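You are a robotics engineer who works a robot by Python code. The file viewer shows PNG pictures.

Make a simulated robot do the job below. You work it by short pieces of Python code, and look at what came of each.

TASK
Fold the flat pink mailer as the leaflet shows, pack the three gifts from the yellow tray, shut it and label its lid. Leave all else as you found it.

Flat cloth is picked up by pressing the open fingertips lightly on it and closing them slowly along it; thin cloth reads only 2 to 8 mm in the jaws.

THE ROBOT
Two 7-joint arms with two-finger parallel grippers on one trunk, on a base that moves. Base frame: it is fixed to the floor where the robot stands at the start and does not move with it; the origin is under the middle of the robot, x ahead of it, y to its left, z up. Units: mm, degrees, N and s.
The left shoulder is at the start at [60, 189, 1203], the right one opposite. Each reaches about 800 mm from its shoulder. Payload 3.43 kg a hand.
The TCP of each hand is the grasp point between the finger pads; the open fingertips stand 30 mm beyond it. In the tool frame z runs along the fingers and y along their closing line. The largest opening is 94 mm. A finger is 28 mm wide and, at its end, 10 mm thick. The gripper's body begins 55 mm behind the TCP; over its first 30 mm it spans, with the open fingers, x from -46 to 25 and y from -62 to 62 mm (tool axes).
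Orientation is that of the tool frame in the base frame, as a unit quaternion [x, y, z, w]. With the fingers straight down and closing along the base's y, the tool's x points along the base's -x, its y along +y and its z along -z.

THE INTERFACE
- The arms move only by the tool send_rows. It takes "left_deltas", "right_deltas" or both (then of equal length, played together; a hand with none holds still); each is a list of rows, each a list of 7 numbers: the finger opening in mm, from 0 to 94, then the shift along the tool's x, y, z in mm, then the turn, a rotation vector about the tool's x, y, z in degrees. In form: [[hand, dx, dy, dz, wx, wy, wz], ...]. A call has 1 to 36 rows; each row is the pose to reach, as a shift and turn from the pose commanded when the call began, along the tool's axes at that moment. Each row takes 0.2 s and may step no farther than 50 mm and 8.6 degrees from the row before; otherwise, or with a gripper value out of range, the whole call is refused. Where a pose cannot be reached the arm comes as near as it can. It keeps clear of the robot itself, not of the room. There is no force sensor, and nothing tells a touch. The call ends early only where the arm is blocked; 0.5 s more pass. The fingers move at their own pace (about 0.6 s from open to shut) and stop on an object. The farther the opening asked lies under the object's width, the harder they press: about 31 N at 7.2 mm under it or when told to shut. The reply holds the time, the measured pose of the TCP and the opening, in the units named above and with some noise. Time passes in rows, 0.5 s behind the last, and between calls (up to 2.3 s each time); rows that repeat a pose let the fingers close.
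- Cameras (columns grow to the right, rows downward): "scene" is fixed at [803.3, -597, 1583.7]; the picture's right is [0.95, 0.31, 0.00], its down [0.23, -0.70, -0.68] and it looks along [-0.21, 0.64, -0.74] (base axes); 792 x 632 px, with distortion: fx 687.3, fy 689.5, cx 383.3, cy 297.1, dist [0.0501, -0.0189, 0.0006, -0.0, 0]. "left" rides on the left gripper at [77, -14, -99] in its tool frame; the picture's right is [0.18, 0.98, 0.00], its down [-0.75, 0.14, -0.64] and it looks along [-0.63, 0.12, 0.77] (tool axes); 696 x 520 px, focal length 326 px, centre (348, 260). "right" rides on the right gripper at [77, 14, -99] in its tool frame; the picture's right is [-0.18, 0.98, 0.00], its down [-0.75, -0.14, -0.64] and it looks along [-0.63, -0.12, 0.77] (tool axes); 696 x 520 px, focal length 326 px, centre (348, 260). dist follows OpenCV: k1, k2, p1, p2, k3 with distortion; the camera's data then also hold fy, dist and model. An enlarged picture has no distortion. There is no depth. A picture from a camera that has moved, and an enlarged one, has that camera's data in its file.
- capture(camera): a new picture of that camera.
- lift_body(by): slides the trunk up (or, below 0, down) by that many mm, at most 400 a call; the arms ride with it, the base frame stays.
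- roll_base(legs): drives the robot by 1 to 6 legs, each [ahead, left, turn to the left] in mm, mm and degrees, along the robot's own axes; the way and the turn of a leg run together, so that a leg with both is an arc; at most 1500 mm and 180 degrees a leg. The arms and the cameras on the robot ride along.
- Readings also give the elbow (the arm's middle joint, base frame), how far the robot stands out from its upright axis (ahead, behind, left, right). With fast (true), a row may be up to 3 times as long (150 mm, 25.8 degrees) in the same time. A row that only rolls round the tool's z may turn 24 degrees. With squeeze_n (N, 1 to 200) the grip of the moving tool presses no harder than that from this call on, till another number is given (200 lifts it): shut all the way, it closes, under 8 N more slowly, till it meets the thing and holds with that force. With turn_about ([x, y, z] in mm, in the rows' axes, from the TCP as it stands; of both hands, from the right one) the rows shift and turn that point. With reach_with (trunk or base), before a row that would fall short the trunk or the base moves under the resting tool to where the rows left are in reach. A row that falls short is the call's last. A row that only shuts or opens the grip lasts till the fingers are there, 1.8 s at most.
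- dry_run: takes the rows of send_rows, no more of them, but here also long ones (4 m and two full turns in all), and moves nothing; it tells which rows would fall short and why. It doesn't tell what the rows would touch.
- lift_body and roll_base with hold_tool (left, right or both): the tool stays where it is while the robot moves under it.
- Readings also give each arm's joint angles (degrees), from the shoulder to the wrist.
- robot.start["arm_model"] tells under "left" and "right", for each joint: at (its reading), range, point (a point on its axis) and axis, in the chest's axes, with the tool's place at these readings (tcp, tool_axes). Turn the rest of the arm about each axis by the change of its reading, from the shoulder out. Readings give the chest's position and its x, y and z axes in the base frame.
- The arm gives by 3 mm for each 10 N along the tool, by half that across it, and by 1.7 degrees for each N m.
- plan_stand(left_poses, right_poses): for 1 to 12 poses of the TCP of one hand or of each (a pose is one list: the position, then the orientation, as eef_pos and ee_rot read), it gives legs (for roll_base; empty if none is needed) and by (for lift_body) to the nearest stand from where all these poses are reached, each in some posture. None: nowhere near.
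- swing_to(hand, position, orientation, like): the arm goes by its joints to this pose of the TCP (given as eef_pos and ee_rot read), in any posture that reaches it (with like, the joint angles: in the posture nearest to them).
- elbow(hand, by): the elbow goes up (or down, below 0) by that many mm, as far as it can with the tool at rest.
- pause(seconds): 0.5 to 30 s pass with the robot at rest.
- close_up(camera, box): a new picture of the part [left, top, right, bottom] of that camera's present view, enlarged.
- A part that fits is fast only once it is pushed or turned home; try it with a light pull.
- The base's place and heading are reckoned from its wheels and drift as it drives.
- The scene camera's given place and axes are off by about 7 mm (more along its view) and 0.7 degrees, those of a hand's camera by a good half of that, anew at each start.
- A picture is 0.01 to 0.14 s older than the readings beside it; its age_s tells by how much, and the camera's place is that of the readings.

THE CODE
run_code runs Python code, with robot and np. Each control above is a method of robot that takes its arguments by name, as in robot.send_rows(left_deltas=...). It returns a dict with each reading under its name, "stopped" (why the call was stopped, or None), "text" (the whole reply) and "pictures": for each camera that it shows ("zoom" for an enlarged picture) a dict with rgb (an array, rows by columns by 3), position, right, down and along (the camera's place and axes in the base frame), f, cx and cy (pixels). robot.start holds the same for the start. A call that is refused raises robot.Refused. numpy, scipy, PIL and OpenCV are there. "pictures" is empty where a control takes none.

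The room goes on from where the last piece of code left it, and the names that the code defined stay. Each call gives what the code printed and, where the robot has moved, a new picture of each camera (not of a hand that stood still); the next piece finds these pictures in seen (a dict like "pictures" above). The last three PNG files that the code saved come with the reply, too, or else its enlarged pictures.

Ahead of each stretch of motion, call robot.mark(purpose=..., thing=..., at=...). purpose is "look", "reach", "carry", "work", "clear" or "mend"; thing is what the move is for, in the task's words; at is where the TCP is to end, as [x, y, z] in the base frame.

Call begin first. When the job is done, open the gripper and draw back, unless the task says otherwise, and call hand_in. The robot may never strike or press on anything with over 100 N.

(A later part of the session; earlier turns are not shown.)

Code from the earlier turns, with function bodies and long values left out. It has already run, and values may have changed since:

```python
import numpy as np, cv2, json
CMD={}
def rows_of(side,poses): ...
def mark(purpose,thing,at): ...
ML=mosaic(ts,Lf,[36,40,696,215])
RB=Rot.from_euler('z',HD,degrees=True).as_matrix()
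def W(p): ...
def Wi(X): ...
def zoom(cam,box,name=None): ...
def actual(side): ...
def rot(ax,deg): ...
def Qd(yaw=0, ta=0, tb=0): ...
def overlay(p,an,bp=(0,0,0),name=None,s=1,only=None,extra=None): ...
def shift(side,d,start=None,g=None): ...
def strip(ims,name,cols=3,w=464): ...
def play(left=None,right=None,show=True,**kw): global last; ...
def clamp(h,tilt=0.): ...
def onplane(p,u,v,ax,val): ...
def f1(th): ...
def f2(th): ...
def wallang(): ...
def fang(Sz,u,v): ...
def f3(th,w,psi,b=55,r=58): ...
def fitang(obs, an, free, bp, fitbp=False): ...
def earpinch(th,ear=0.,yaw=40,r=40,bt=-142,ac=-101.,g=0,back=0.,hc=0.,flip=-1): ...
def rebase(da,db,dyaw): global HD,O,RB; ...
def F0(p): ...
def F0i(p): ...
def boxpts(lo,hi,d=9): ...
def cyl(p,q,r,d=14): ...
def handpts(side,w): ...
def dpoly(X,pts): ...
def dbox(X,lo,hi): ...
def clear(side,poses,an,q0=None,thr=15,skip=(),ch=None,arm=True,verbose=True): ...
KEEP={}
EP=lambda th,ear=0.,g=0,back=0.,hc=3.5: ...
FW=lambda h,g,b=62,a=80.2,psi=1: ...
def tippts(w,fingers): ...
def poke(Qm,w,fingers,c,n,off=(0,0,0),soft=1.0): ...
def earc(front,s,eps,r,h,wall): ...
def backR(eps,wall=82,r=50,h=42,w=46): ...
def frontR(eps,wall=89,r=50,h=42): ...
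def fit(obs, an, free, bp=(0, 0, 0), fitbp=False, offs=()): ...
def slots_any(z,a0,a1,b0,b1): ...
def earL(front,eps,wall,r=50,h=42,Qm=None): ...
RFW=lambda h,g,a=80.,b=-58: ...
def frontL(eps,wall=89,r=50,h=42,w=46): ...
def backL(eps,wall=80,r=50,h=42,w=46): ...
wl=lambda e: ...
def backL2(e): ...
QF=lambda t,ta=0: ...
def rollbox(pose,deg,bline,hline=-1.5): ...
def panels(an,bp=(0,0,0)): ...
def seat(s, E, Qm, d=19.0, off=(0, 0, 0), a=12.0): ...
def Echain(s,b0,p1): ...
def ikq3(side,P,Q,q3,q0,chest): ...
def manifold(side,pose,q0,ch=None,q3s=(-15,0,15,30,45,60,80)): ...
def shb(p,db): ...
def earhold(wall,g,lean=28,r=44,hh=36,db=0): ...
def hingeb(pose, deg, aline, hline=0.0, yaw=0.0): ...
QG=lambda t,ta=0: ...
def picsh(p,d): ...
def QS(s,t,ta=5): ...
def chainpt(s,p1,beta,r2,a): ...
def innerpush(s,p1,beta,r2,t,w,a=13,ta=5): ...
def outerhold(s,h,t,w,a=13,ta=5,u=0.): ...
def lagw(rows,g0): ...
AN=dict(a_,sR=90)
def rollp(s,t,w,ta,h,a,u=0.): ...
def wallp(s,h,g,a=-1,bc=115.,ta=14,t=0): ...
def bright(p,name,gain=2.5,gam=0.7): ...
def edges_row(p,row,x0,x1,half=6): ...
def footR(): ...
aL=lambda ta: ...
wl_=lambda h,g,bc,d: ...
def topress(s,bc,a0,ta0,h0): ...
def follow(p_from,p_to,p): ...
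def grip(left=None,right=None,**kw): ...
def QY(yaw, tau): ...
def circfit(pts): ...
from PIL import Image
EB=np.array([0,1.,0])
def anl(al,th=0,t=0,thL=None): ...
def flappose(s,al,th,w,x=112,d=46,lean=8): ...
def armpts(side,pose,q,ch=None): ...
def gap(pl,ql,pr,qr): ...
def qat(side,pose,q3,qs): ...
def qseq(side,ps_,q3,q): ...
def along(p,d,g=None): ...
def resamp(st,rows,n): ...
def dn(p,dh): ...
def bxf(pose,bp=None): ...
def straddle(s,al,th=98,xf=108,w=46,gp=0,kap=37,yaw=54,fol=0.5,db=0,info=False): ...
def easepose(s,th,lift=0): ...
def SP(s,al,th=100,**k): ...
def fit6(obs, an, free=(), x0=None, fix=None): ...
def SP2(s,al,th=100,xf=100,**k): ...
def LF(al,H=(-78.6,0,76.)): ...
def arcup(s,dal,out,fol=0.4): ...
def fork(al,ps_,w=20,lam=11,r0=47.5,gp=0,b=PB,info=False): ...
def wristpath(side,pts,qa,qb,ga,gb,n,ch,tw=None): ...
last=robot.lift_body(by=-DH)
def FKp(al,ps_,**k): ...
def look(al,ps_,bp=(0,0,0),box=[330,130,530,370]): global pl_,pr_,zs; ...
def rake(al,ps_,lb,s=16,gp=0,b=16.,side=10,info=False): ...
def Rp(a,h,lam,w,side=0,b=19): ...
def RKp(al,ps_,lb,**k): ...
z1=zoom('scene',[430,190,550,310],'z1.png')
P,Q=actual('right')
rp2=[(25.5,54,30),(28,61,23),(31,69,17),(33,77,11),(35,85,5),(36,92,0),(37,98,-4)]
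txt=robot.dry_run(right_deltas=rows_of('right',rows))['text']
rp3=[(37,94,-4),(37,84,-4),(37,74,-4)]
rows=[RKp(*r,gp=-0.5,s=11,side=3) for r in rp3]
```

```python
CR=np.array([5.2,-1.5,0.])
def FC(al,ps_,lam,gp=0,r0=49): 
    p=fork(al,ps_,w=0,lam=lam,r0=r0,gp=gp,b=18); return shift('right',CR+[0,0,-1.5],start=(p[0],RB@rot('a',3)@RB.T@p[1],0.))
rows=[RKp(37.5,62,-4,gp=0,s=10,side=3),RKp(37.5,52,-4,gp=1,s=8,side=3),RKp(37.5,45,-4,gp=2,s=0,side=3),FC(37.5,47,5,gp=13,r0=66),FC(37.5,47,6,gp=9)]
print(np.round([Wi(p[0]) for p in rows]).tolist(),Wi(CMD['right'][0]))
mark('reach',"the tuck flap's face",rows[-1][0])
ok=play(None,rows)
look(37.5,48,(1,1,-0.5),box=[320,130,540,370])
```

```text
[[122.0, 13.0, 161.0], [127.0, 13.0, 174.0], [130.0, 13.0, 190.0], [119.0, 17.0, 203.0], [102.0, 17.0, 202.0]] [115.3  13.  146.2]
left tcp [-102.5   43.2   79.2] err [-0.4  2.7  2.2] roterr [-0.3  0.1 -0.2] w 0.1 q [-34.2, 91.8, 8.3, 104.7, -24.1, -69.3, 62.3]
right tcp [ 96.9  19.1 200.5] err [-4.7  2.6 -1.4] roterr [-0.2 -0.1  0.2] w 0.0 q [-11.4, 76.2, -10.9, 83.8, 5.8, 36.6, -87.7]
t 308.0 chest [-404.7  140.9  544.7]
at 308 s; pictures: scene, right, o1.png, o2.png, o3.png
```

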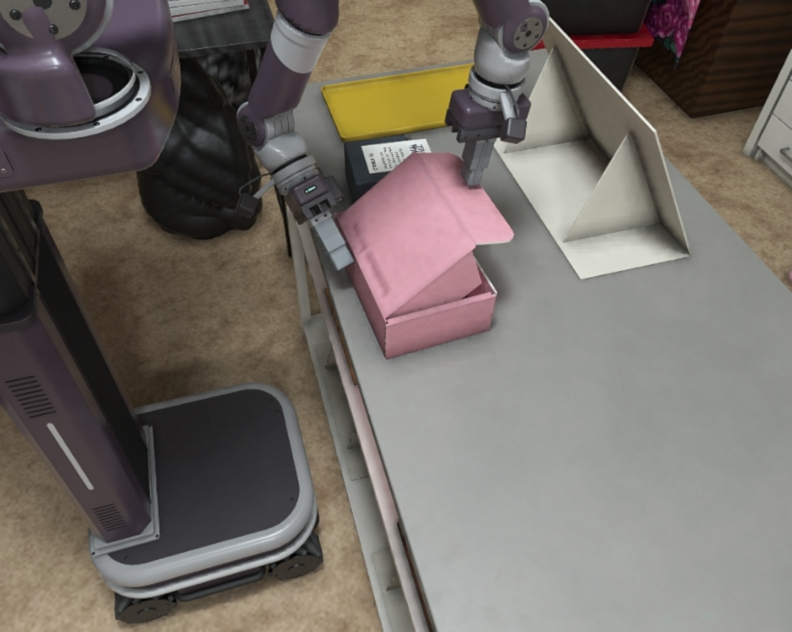

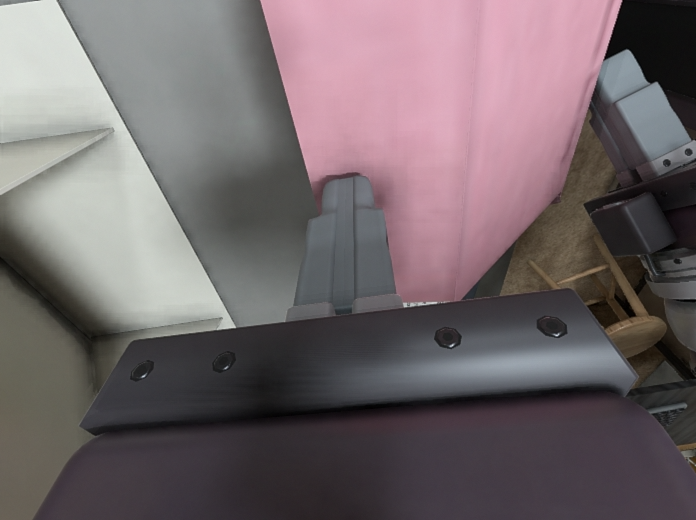

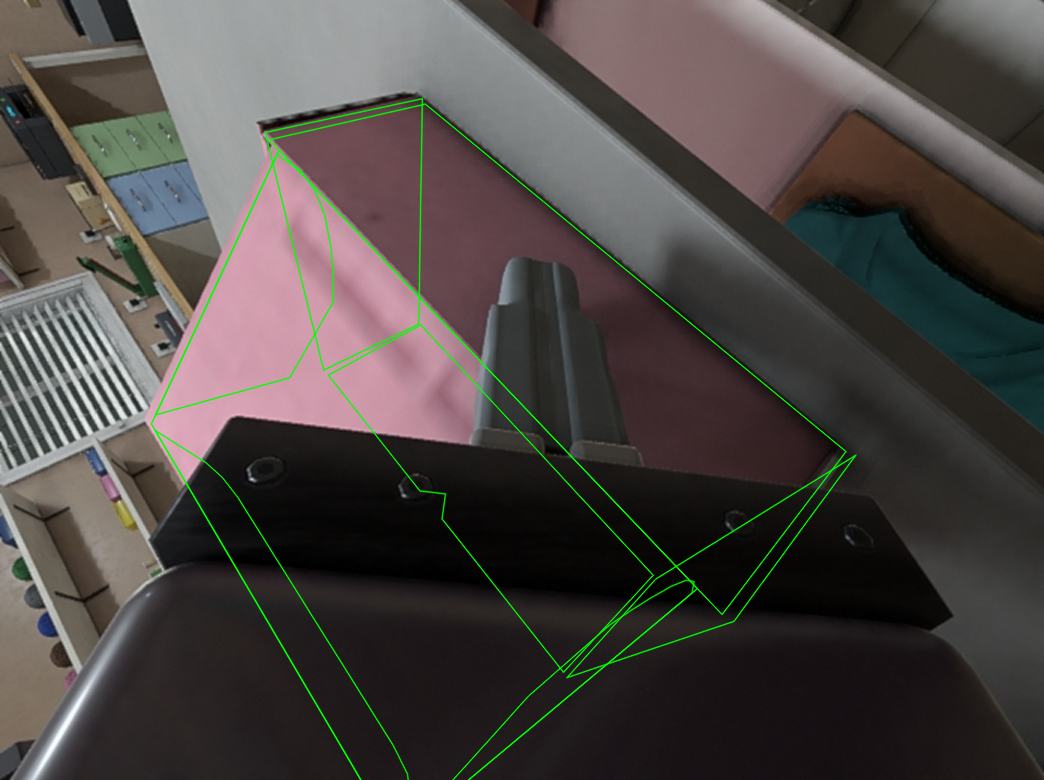

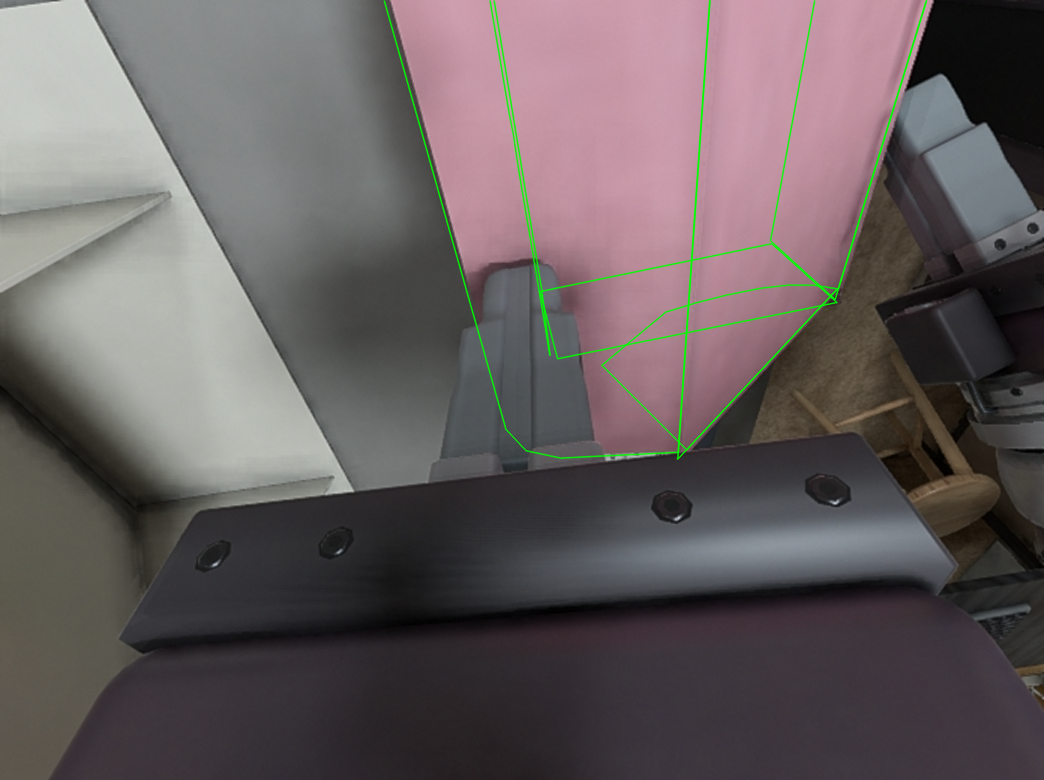

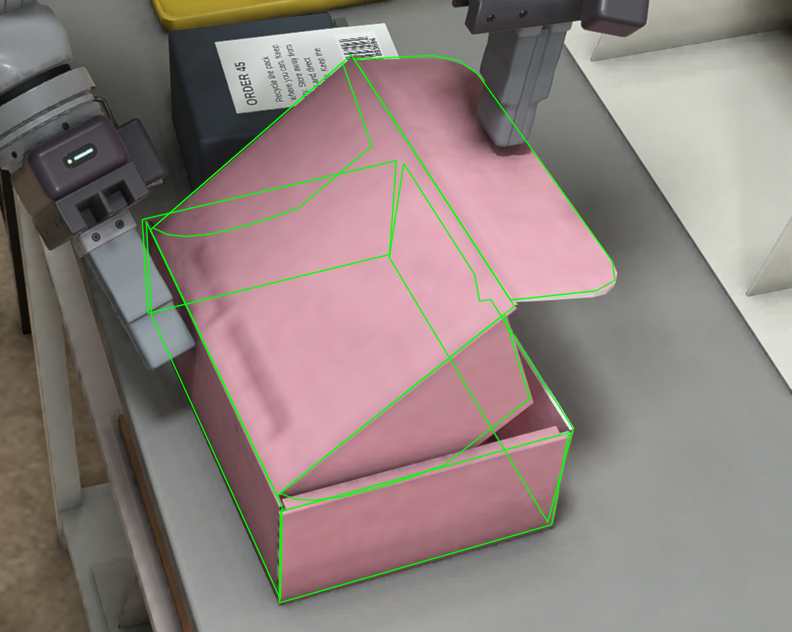

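```python
BX=np.array([0.,0,0])
def span(al,ps_,w=84,rf=40,lam=None,gp=0,b=19,wc=None,info=False):
    H,ex,ed=LF(al); H=H+BX; C=H+153.5*ex; f=np.radians(al-ps_); t=np.array([np.cos(f),0,np.sin(f)]); n=np.array([-np.sin(f),0,np.cos(f)])
    Pf=C+rf*t+(1.5+gp)*n+b*EB; dep=(Pf-H)@ed+1.5
    lt=-(al-np.degrees(np.arcsin(dep/w)))          # lean at which the near finger touches the lid
    lam=lt if lam is None else lam
    Qm=rot('b',lam)@rot('a',3)@Qd(90); sg=1 if Qm[0,1]<0 else -1
    P=Pf-Qm@np.array([0,-sg*w/2,30])
    if info: print(al,ps_,'lean',round(lam,1),'touch at',round(lt,1),'far',Pf[[0,2]].round(),'edge',(C+68.5*t)[[0,2]].round(),'tcp',P.round())
    return (W(P+CR),RB@Qm,float(w if wc is None else wc))
CR=np.array([4.0,-2.,1.])
sp=[(37.5,48,5),(37,60,4),(36,72,2),(35,83,0),(33.5,93,-2),(32,100,-4),(31,104,None),(28,104,None),(25,103,None),(22,101,None),(20,100,None)]
SPN=[span(a,p,lam=l,wc=81,info=True) for a,p,l in sp]
clear('right',[shift('right',-CR,start=(p[0],p[1],84.)) for p in SPN],[anl(a,89,p) for a,p,_ in sp],thr=15,arm=False)
c=CMD['right']; ap=[(c[0]+RB@np.array([-14,0,10.]),c[1],10.),shift('right',(4,0,21),start=span(37.5,48,lam=6,wc=50)),shift('right',(0,0,16),start=span(37.5,48,lam=6,wc=81)),shift('right',(0,0,6),start=span(37.5,48,lam=5.5,wc=81))]
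print(np.round([np.r_[Wi(p[0]),p[2]] for p in ap]))
clear('right',[shift('right',-CR,start=p) for p in resamp(c,ap,16)],anl(37.7,89,48),thr=15,arm=False)
print(robot.dry_run(right_deltas=rows_of('right',ap+SPN))['text'])
qr=qseq('right',SPN,-5,last['right_joint angles']); print(np.round(qr)[:,4:].tolist()); print(gap([CMD['left']],[np.array(last['left_joint angles'])],SPN,qr))
```

```text
37.5 48 lean 5 touch at -16.4 far [ 83. 164.] edge [111. 157.] tcp [ 44.  17. 197.]
37 60 lean 4 touch at -12.1 far [ 81. 154.] edge [107. 142.] tcp [ 42.  17. 187.]
36 72 lean 2 touch at -8.3 far [ 79. 144.] edge [101. 126.] tcp [ 38.  17. 175.]
35 83 lean 0 touch at -5.8 far [ 75. 135.] edge [ 93. 113.] tcp [ 33.  17. 165.]
33.5 93 lean -2 touch at -3.9 far [ 71. 127.] edge [ 84. 102.] tcp [ 28.  17. 155.]
32 100 lean -4 touch at -2.7 far [ 68. 121.] edge [77. 94.] tcp [ 24.  17. 148.]
31 104 lean -2.0 touch at -2.0 far [ 66. 117.] edge [73. 90.] tcp [ 23.  17. 146.]
28 104 lean 1.0 touch at 1.0 far [ 68. 110.] edge [74. 82.] tcp [ 27.  17. 140.]
25 103 lean 4.1 touch at 4.1 far [ 70. 102.] edge [75. 74.] tcp [ 31.  17. 135.]
22 101 lean 7.3 touch at 7.3 far [73. 95.] edge [77. 66.] tcp [ 35.  17. 130.]
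20 100 lean 9.3 touch at 9.3 far [74. 89.] edge [78. 61.] tcp [ 37.  17. 126.]
right 11 rows; near: {('fing', 't'): (-0.7, 0), ('fing', 'lid'): (-1.4, 5), ('fing', 'f'): (11.3, 10)} 
[[ 88.  16. 212.  10.]
 [ 52.  15. 220.  50.]
 [ 48.  15. 215.  81.]
 [ 48.  15. 204.  81.]]
right 16 rows; near: {('fing', 't'): (4.6, 15)} 
every row is in reach
[[9.0, 25.0, -90.0], [9.0, 22.0, -91.0], [11.0, 17.0, -93.0], [14.0, 12.0, -96.0], [21.0, 7.0, -103.0], [46.0, 3.0, -127.0], [26.0, 6.0, -108.0], [16.0, 12.0, -97.0], [12.0, 17.0, -93.0], [10.0, 24.0, -91.0], [9.0, 28.0, -91.0]]
[77. 73. 68. 62. 57. 54. 56. 60. 63. 63. 60.]
at 308 s; pictures: scene
```

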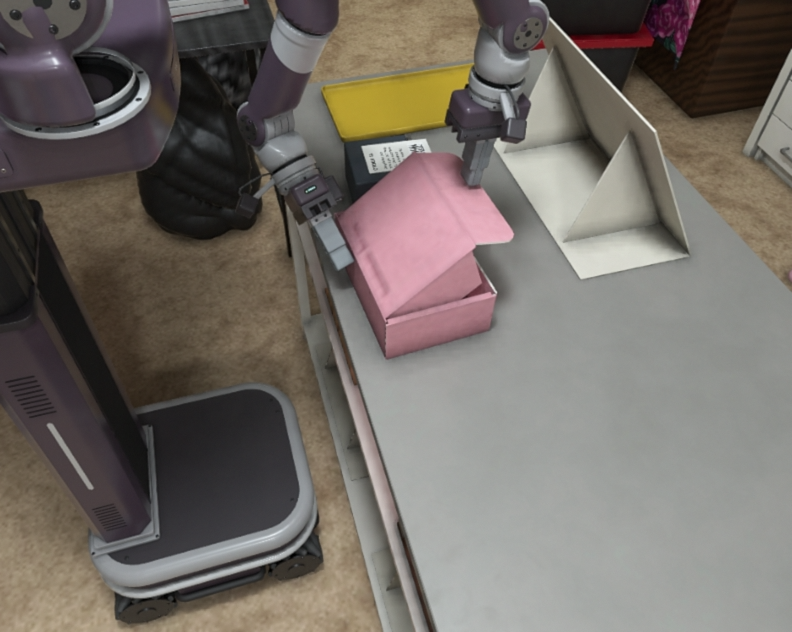

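```python
sp=[(37.5,48,5),(37,60,4),(36,72,3),(34.5,83,2),(33,93,2),(31,100,2),(29.5,104,2)]
SPN=[span(a,p,lam=l,wc=81) for a,p,l in sp]
mark('work',"fold the tuck flap in over the front wall",SPN[-1][0])
ok=play(None,ap+SPN,squeeze_n=200)
look(29.5,104,(0,1,-0.5),box=[320,130,540,370])
```

```text
left tcp [-102.7   43.    78.7] err [-0.6  2.5  1.7] roterr [-0.3  0.2 -0.2] w 0.1 q [-34.2, 91.8, 8.3, 104.8, -24.2, -69.3, 62.3]
right tcp [ 28.3  18.5 147.6] err [-1.9  3.1  1.8] roterr [ 0.1 -0.4 -0.1] w 81.7 q [-12.6, 72.8, -1.7, 98.1, 15.2, 12.3, -96.2]
t 310.6 chest [-404.5  140.8  544.7]
at 311 s; pictures: scene, right, o1.png, o2.png, o3.png
```

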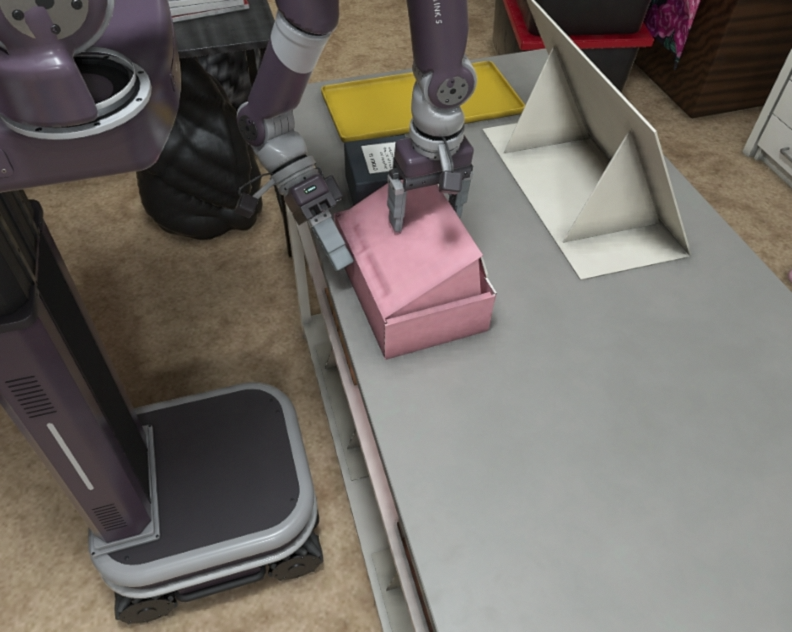

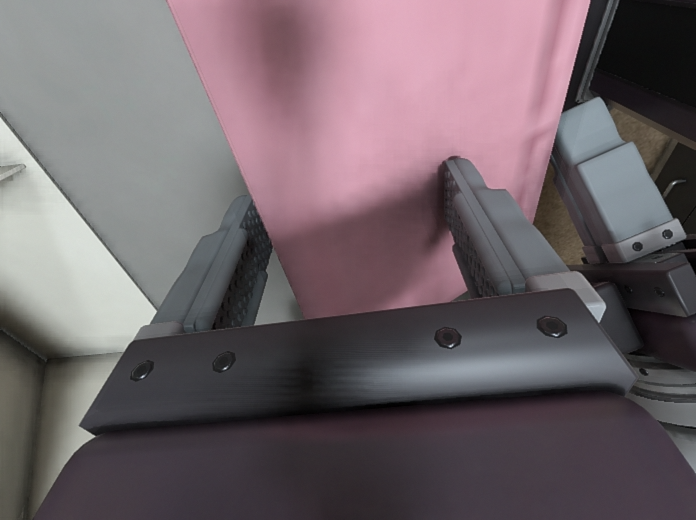

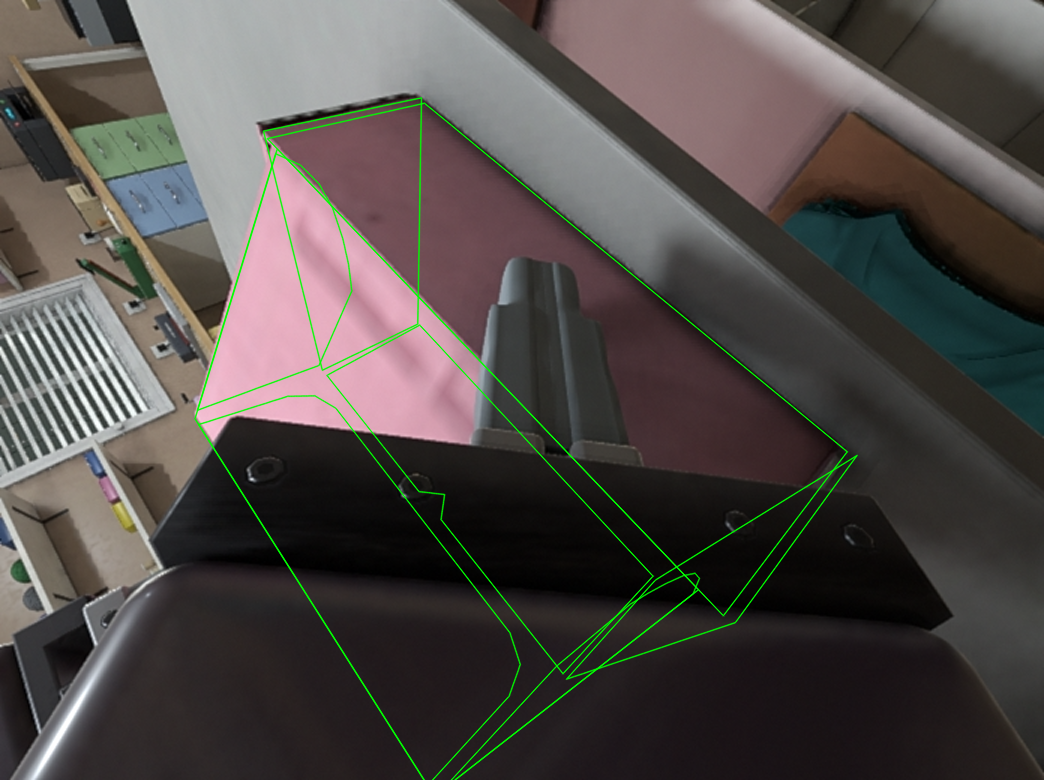

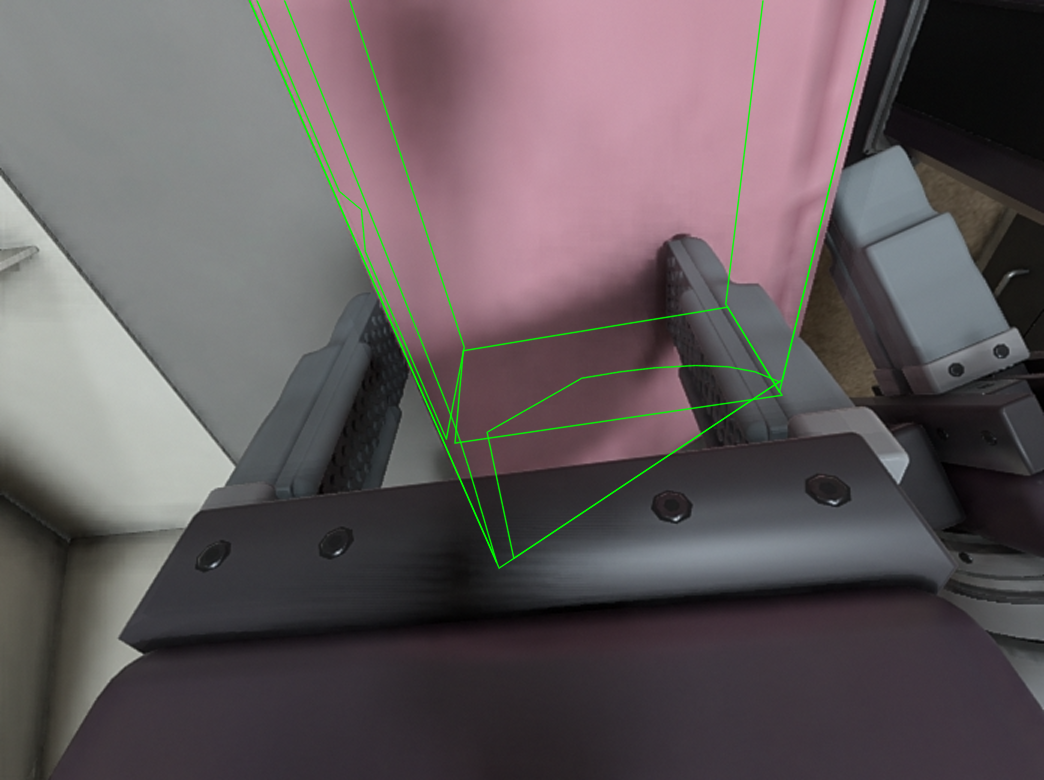

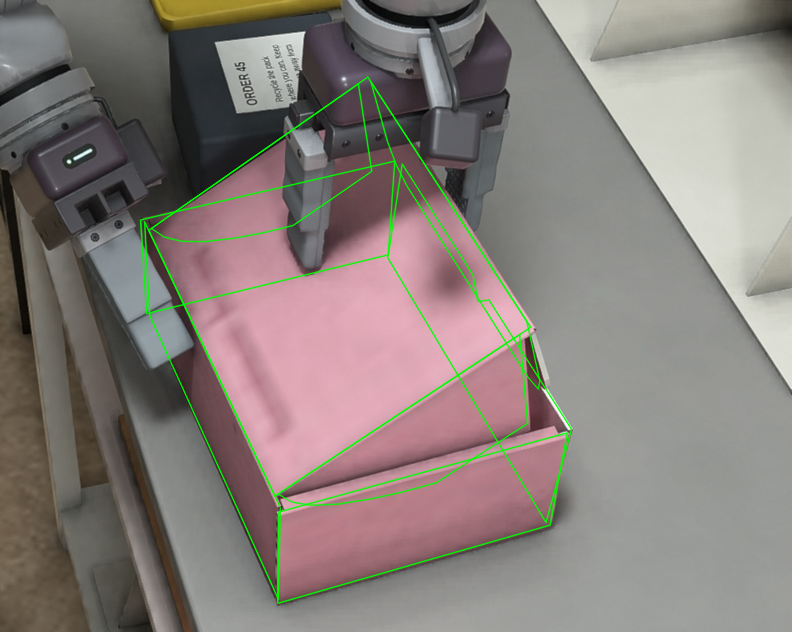

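```python
z1=zoom('scene',[455,240,525,310],'z1.png')
overlay(z1,anl(29.5,89,100),(1,1,-0.5),name='o1.png',only=['lid','t','dR','f','sR'])
P,Q=actual('right'); w=last['right_width']; sg=1 if (RB.T@Q)[0,1]<0 else -1
print('far',Wi(P+Q@np.array([0,-sg*w/2,30])),'near',Wi(P+Q@np.array([0,sg*w/2,30])))
```

```text
far [ 68.3  20.1 116.5] near [-13.4  20.2 118.8]
at 311 s; pictures: z1.png, o1.png
```

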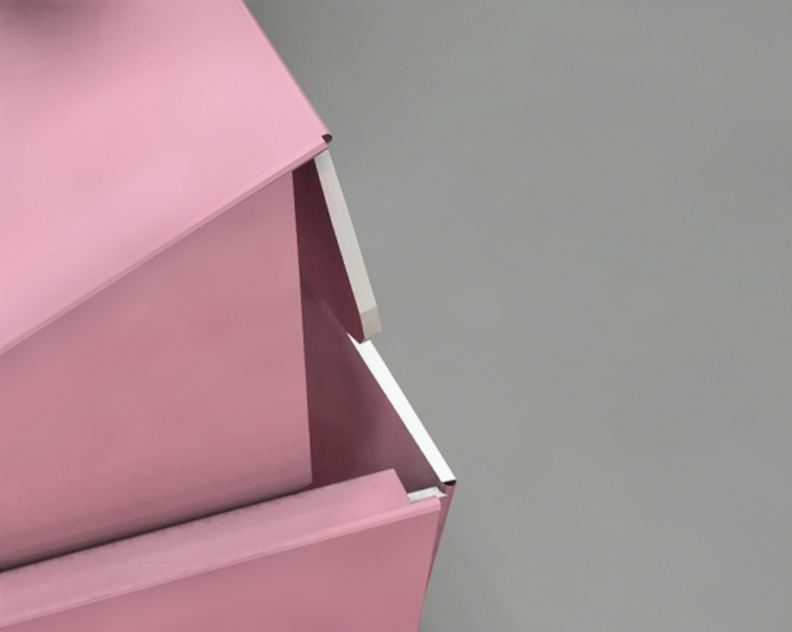

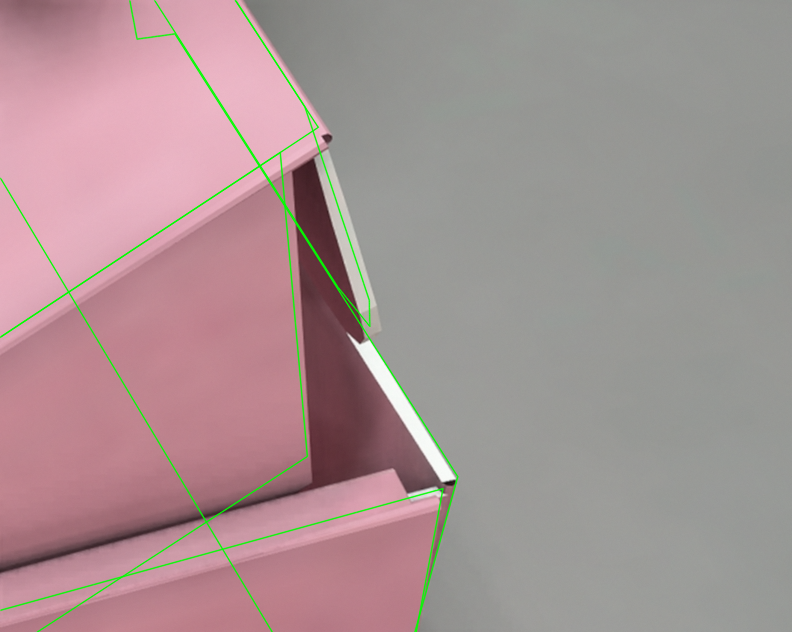

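```python
b0=1.5
print('crease',onplane(z1,326,139,'b',-107.5+b0))
print('tuck side, top',onplane(z1,322,154,'b',-103+b0),'bottom',onplane(z1,368,310,'b',-103+b0))
print('wall top inner/outer',onplane(z1,443,483,'b',-115.5+b0),onplane(z1,455,479,'b',-115.5+b0))
print('side wall top front', onplane(z1,396,469,'h',77.4),onplane(z1,440,505,'h',76))
A_=onplane(z1,322,154,'b',-103+b0); B_2=onplane(z1,368,310,'b',-103+b0); d=(B_2-A_)/np.linalg.norm(B_2-A_); C=onplane(z1,326,139,'b',-107.5+b0)
print('phi',np.degrees(np.arctan2(d[2],d[0])),'edge',C+68.5*d)
A_=79  # restore name used by the panel model
print(panels(AN)['f'][0])
```

```text
crease [  57.3 -106.   147.5]
tuck side, top [  59.9 -101.5  139.4] bottom [  72.2 -101.5  102.2]
wall top inner/outer [  82.7 -114.    72.4] [  84.7 -114.    72.5]
side wall top front [  74.6 -112.8   77.4] [  78.3 -120.8   76. ]
phi -71.716295729798 edge [  78.8 -106.    82.4]
[ 79.  115.5   0. ]
at 311 s; pictures: none, as the robot has not moved
```

```python
BX=np.array([1.,0,0]); CR=np.array([1.5,-2.,-1.3])
k=dict(w=82,rf=35,wc=81)
print(Wi(span(28.6,100.3,lam=2,**k)[0]),Wi(CMD['right'][0]))
sp=[(28.3,105,2),(26,105,2),(23.5,104,3),(21,102,None),(18.5,100,None)]
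SPN=[span(a,p,lam=l,info=True,**k) for a,p,l in sp]
mark('work',"slide the tuck flap down inside the front wall",SPN[-1][0])
ok=play(None,SPN)
look(19,100,(1,1,-0.5),box=[330,170,530,370])
z1=zoom('scene',[455,250,525,320],'z1.png')
```

```text
[ 31.2  15.4 146.8] [ 30.2  15.4 145.8]
28.3 105 lean 2 touch at -2.5 far [ 67. 115.] edge [73. 82.] tcp [ 27.  17. 146.]
26 105 lean 2 touch at -0.2 far [ 69. 109.] edge [73. 76.] tcp [ 29.  17. 141.]
23.5 104 lean 3 touch at 2.4 far [ 70. 103.] edge [74. 70.] tcp [ 31.  17. 135.]
21 102 lean 5.1 touch at 5.1 far [73. 97.] edge [76. 63.] tcp [ 34.  17. 130.]
18.5 100 lean 7.7 touch at 7.7 far [75. 90.] edge [78. 57.] tcp [ 38.  17. 126.]
left tcp [-102.8   43.1   78.9] err [-0.7  2.7  1.9] roterr [-0.3  0.2 -0.2] w 0.1 q [-34.2, 91.8, 8.3, 104.7, -24.2, -69.2, 62.4]
right tcp [ 36.2  17.7 125.7] err [-3.3  2.2  1.5] roterr [-0.2  0.6 -0.1] w 82.3 q [-12.0, 80.4, -4.4, 87.4, 9.3, 24.6, -90.5]
t 312.3 chest [-404.   140.2  545.7]
at 312 s; pictures: scene, right, o2.png, o3.png, z1.png
```

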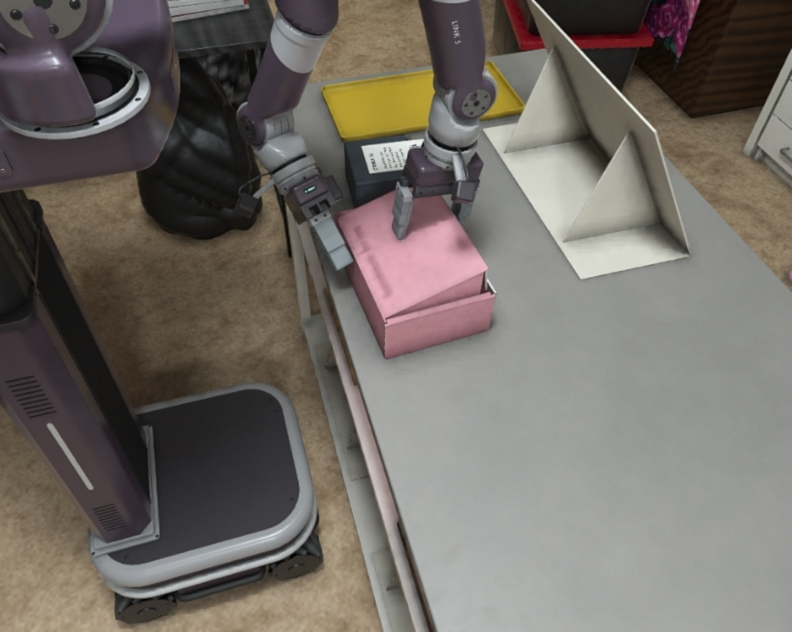

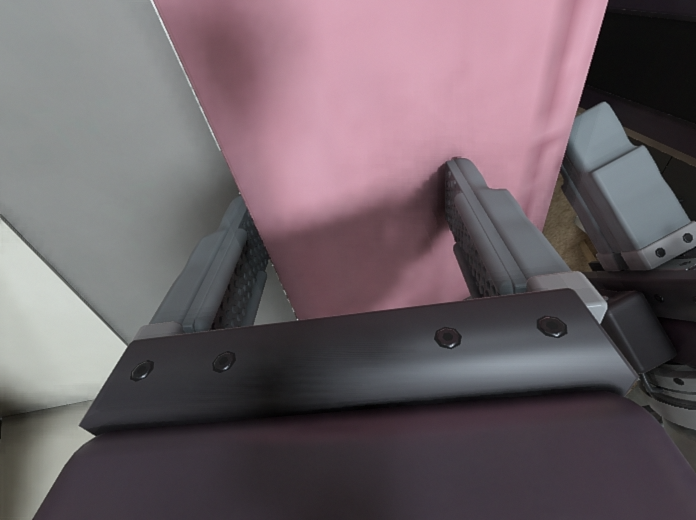

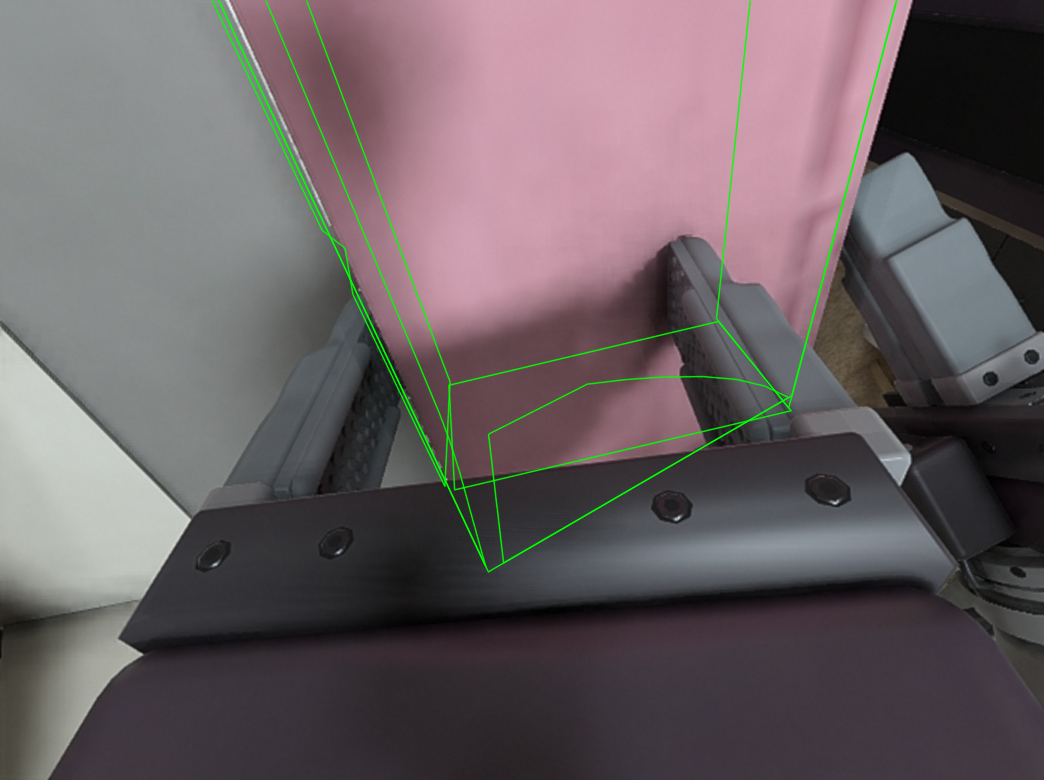

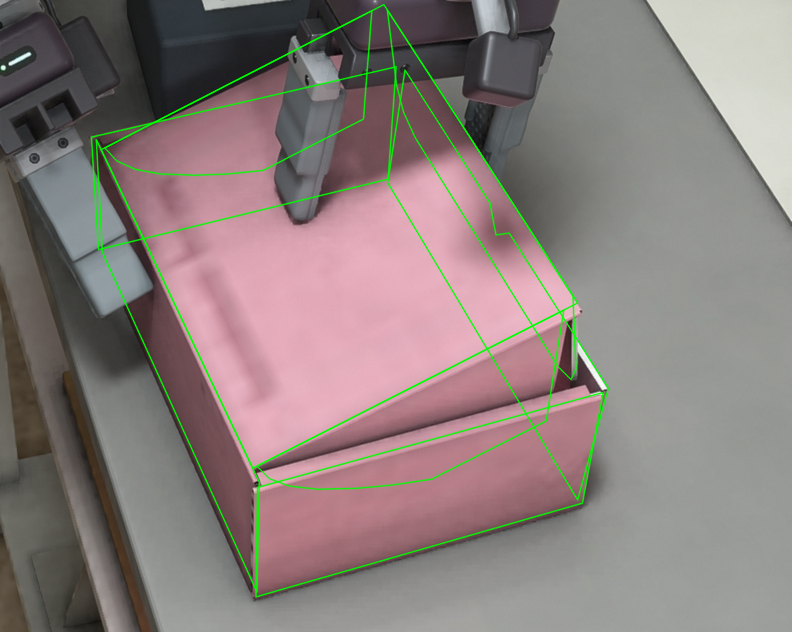

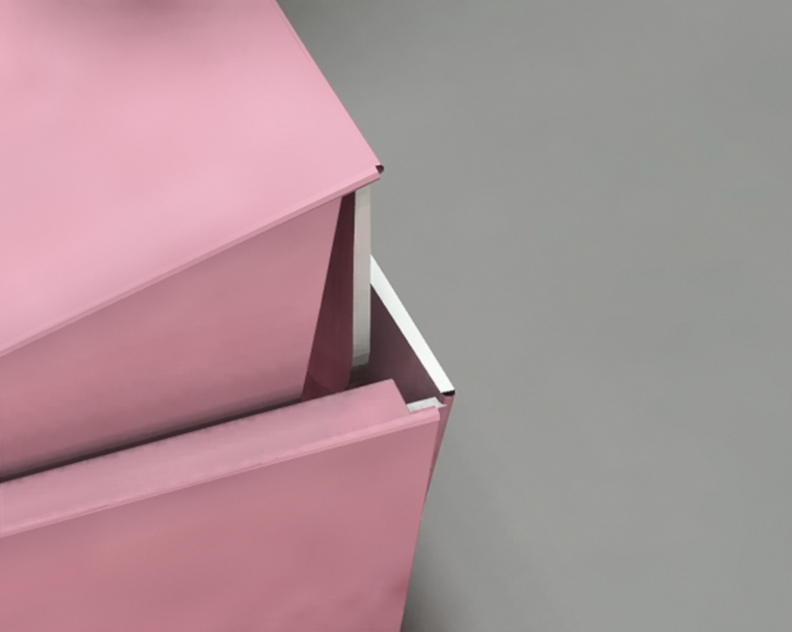

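```python
CR=np.array([3.5,-2.,-1.0])
def press(al,lam,x=73.5,w=94,b=19,dz=0):
    H,ex,ed=LF(al); Pn=H+BX+x*ex-1.5*ed+b*EB+[0,0,dz]; Qm=rot('b',lam)@rot('a',3*max(0,min(1,al/18+0.3)))@Qd(90); sg=1 if Qm[0,1]<0 else -1
    P=Pn-Qm@np.array([0,sg*w/2,30]); print(al,'near',Pn[[0,2]].round(1),'far',(P+Qm@np.array([0,-sg*w/2,30]))[[0,2]].round(1)); return (W(P+CR),RB@Qm,float(w))
rows=[press(17,6),press(13,3),press(9,1),press(5,-1.5),press(2,-3),press(0,-4,dz=-1)]
mark('work',"press the lid shut",rows[-1][0])
ok=play(None,rows)
look(0,90,(1,1,-0.5),box=[330,170,530,370])
z1=zoom('scene',[455,260,525,330],'z1.png')
```

```text
17 near [-7.8 98.9] far [85.7 89.1]
13 near [-6.3 94. ] far [87.5 89.1]
9 near [-5.2 89. ] far [88.7 87.3]
5 near [-4.5 83.9] far [89.5 86.4]
2 near [-4.2 80.1] far [89.7 85. ]
0 near [-4.1 76.5] far [89.7 83.1]
left tcp [-103.6   44.    80.1] err [-1.5  3.5  3.1] roterr [-0.4  0.1 -0.2] w 0.1 q [-34.2, 91.9, 8.3, 104.6, -24.1, -69.2, 62.3]
right tcp [ 38.7  18.9 110.6] err [-5.5  2.4  1.9] roterr [0.1 0.5 0.2] w 94.0 q [-13.9, 78.7, -1.1, 93.8, 3.3, 4.9, -83.6]
t 313.8 chest [-404.9  139.9  546.8]
at 314 s; pictures: scene, right, o2.png, o3.png, z1.png
```

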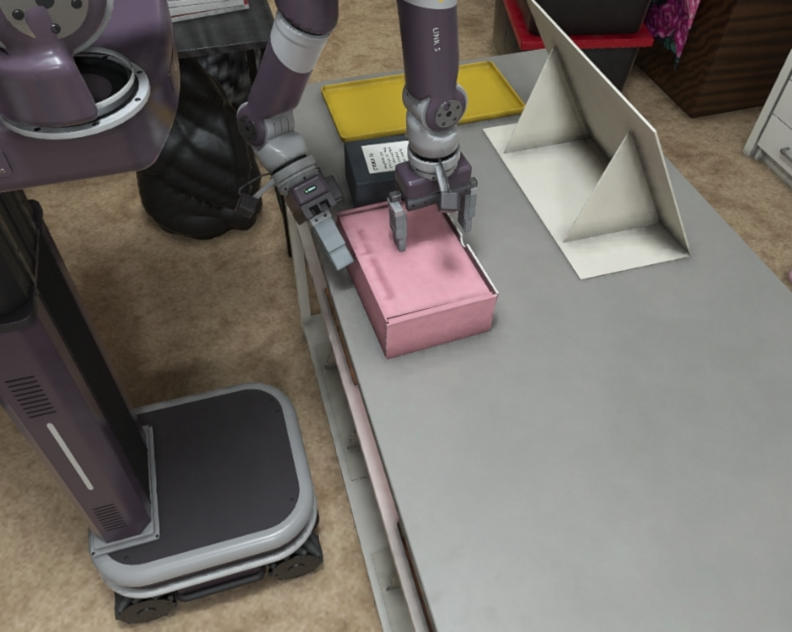

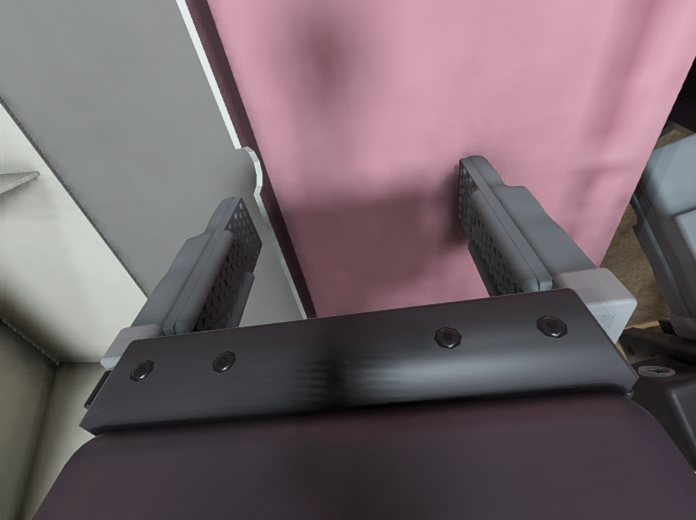

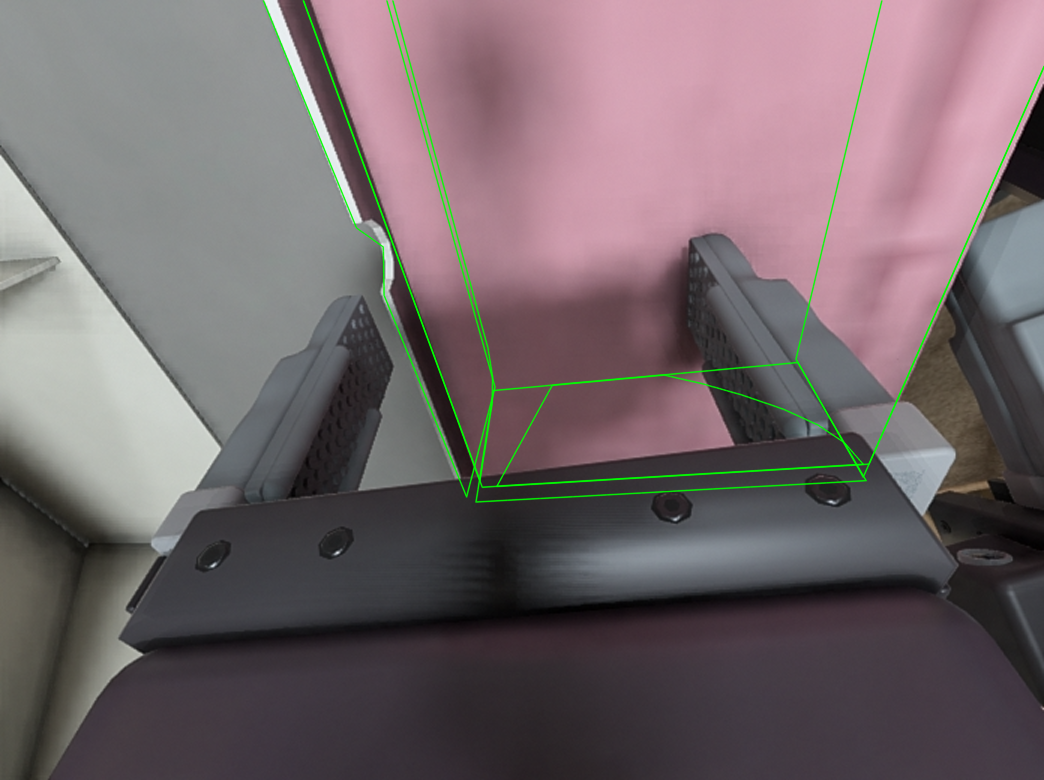

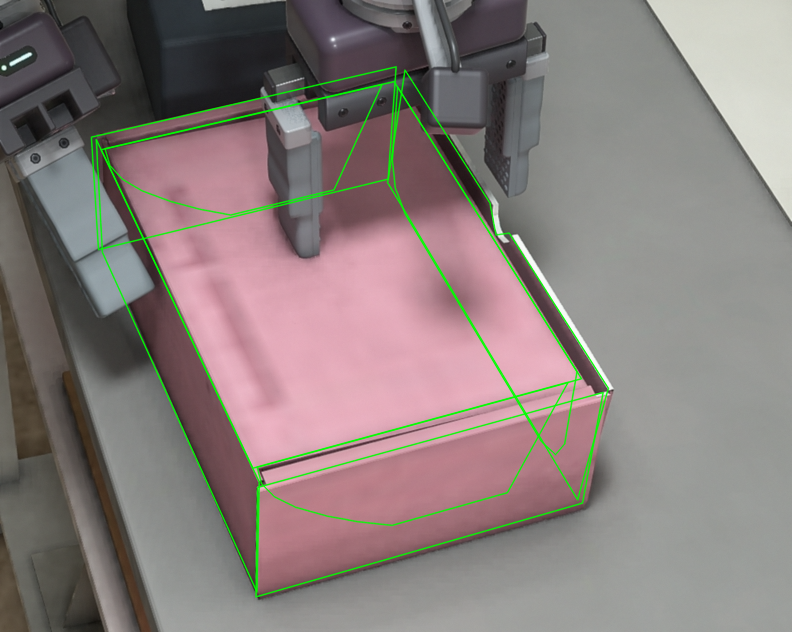

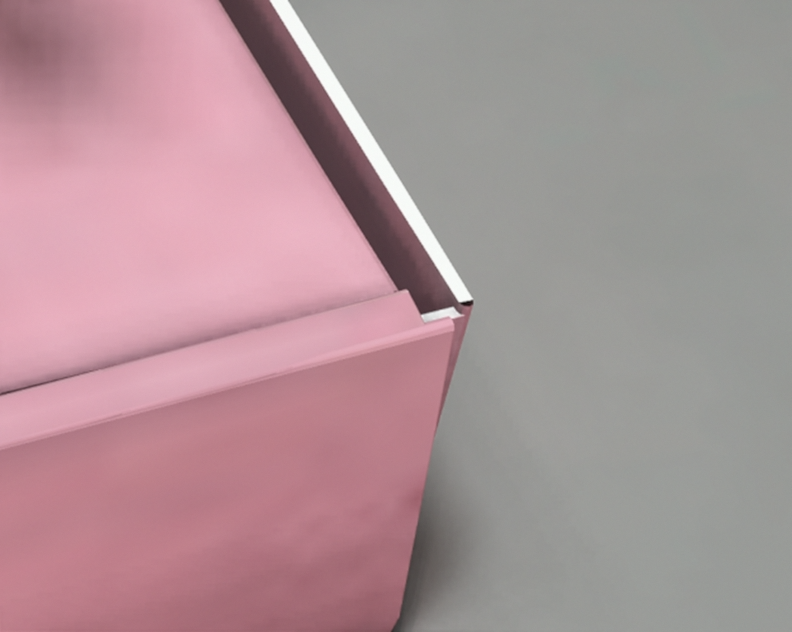

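```python
import os,glob,time
print(sorted((round((time.time()-os.path.getmtime(f))/60),f) for f in glob.glob('*.png')))
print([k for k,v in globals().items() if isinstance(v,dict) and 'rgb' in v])
print(KEEP.keys())
```

```text
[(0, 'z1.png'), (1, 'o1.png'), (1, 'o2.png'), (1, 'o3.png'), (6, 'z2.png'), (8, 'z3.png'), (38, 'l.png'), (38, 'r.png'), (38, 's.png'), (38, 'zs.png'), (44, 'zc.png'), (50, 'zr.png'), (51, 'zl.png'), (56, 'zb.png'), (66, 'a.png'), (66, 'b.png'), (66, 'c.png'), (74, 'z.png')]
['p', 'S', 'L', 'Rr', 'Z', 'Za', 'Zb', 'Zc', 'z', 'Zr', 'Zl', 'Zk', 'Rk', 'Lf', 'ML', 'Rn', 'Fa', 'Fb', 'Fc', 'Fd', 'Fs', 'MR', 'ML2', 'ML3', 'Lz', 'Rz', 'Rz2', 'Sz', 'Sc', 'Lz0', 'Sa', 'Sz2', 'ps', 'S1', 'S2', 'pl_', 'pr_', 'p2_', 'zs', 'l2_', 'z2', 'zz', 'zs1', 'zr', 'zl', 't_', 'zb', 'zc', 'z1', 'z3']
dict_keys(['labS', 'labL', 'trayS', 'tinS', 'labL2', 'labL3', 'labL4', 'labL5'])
at 314 s; pictures: none, as the robot has not moved
```

```python
names=['p', 'S', 'L', 'Rr', 'Z', 'Za', 'Zb', 'Zc', 'z', 'Zr', 'Zl', 'Zk', 'Rk', 'Lf', 'ML', 'Rn', 'Fa', 'Fb', 'Fc', 'Fd', 'Fs', 'MR', 'ML2', 'ML3', 'Lz', 'Rz', 'Rz2', 'Sz', 'Sc', 'Lz0']
sheet=np.zeros((5*200,6*260,3),np.uint8)
for i,n in enumerate(names):
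    im=cv2.resize(globals()[n]['rgb'],(260,200),interpolation=cv2.INTER_AREA).copy(); cv2.putText(im,n,(4,20),0,0.7,(255,255,0),2); sheet[i//6*200:i//6*200+200,i%6*260:i%6*260+260]=im
Image.fromarray(sheet).save('a.png')
```

```text
at 314 s; pictures: a.png
```

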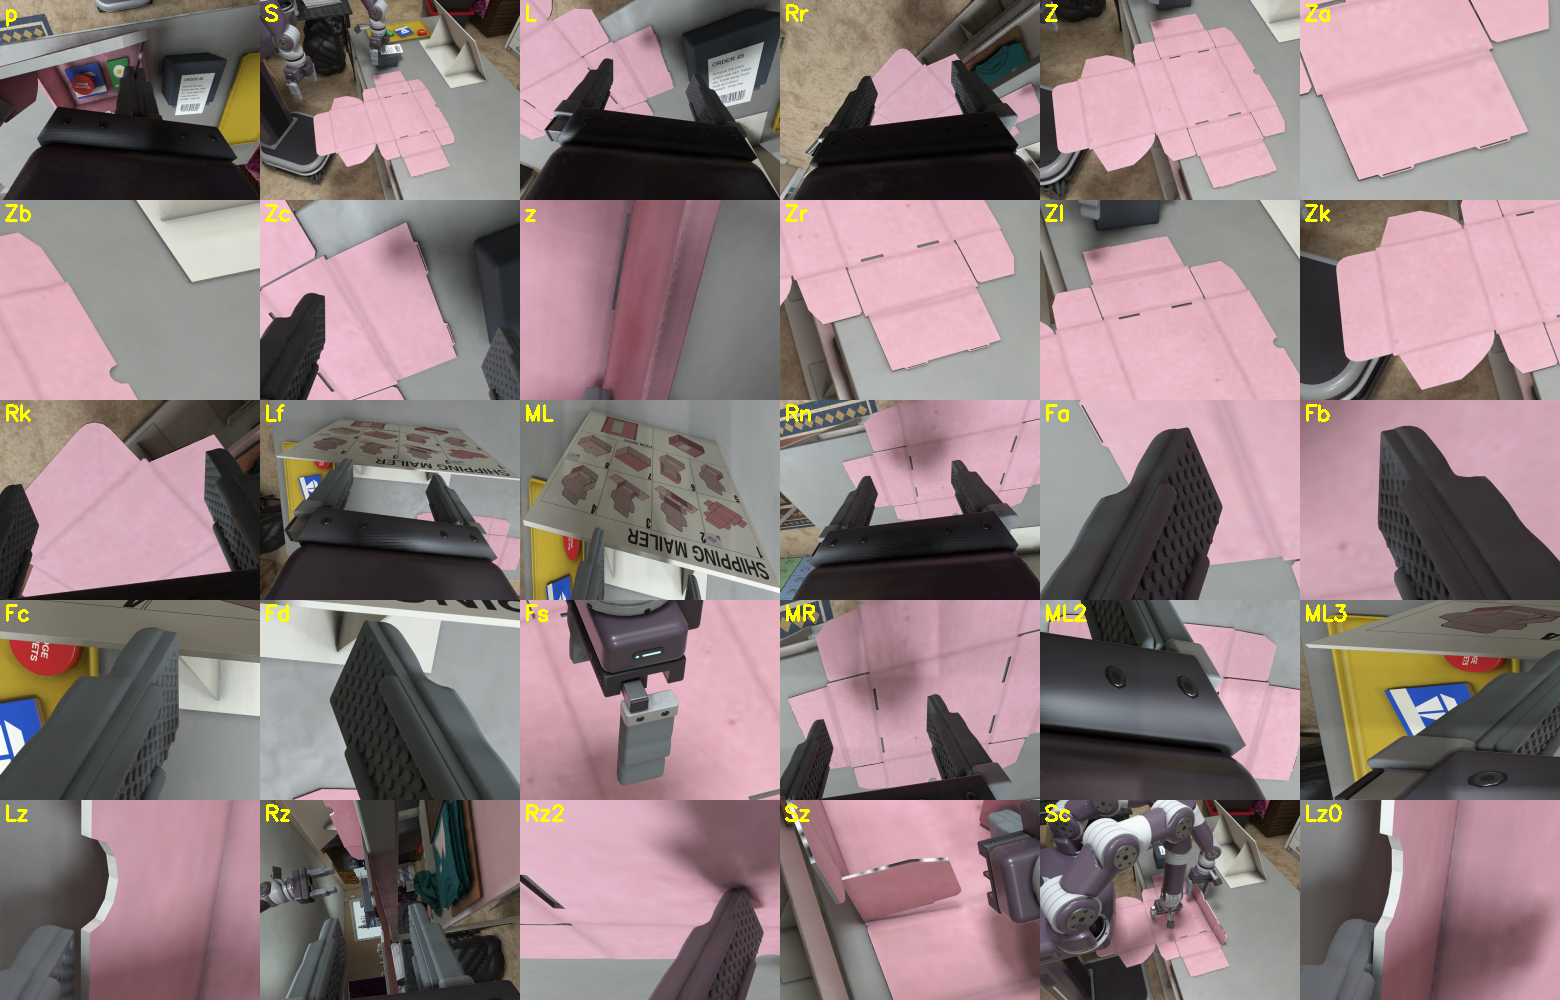

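```python
im=ML['rgb']; print(im.shape); Image.fromarray(im).rotate(180).resize((1392,1040),Image.LANCZOS).save('a.png')
src=np.float32([[15,345],[165,28],[500,120],[700,480]])
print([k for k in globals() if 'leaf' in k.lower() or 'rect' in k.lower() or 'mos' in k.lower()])
```

```text
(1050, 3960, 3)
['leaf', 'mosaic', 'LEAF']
at 314 s; pictures: a.png
```

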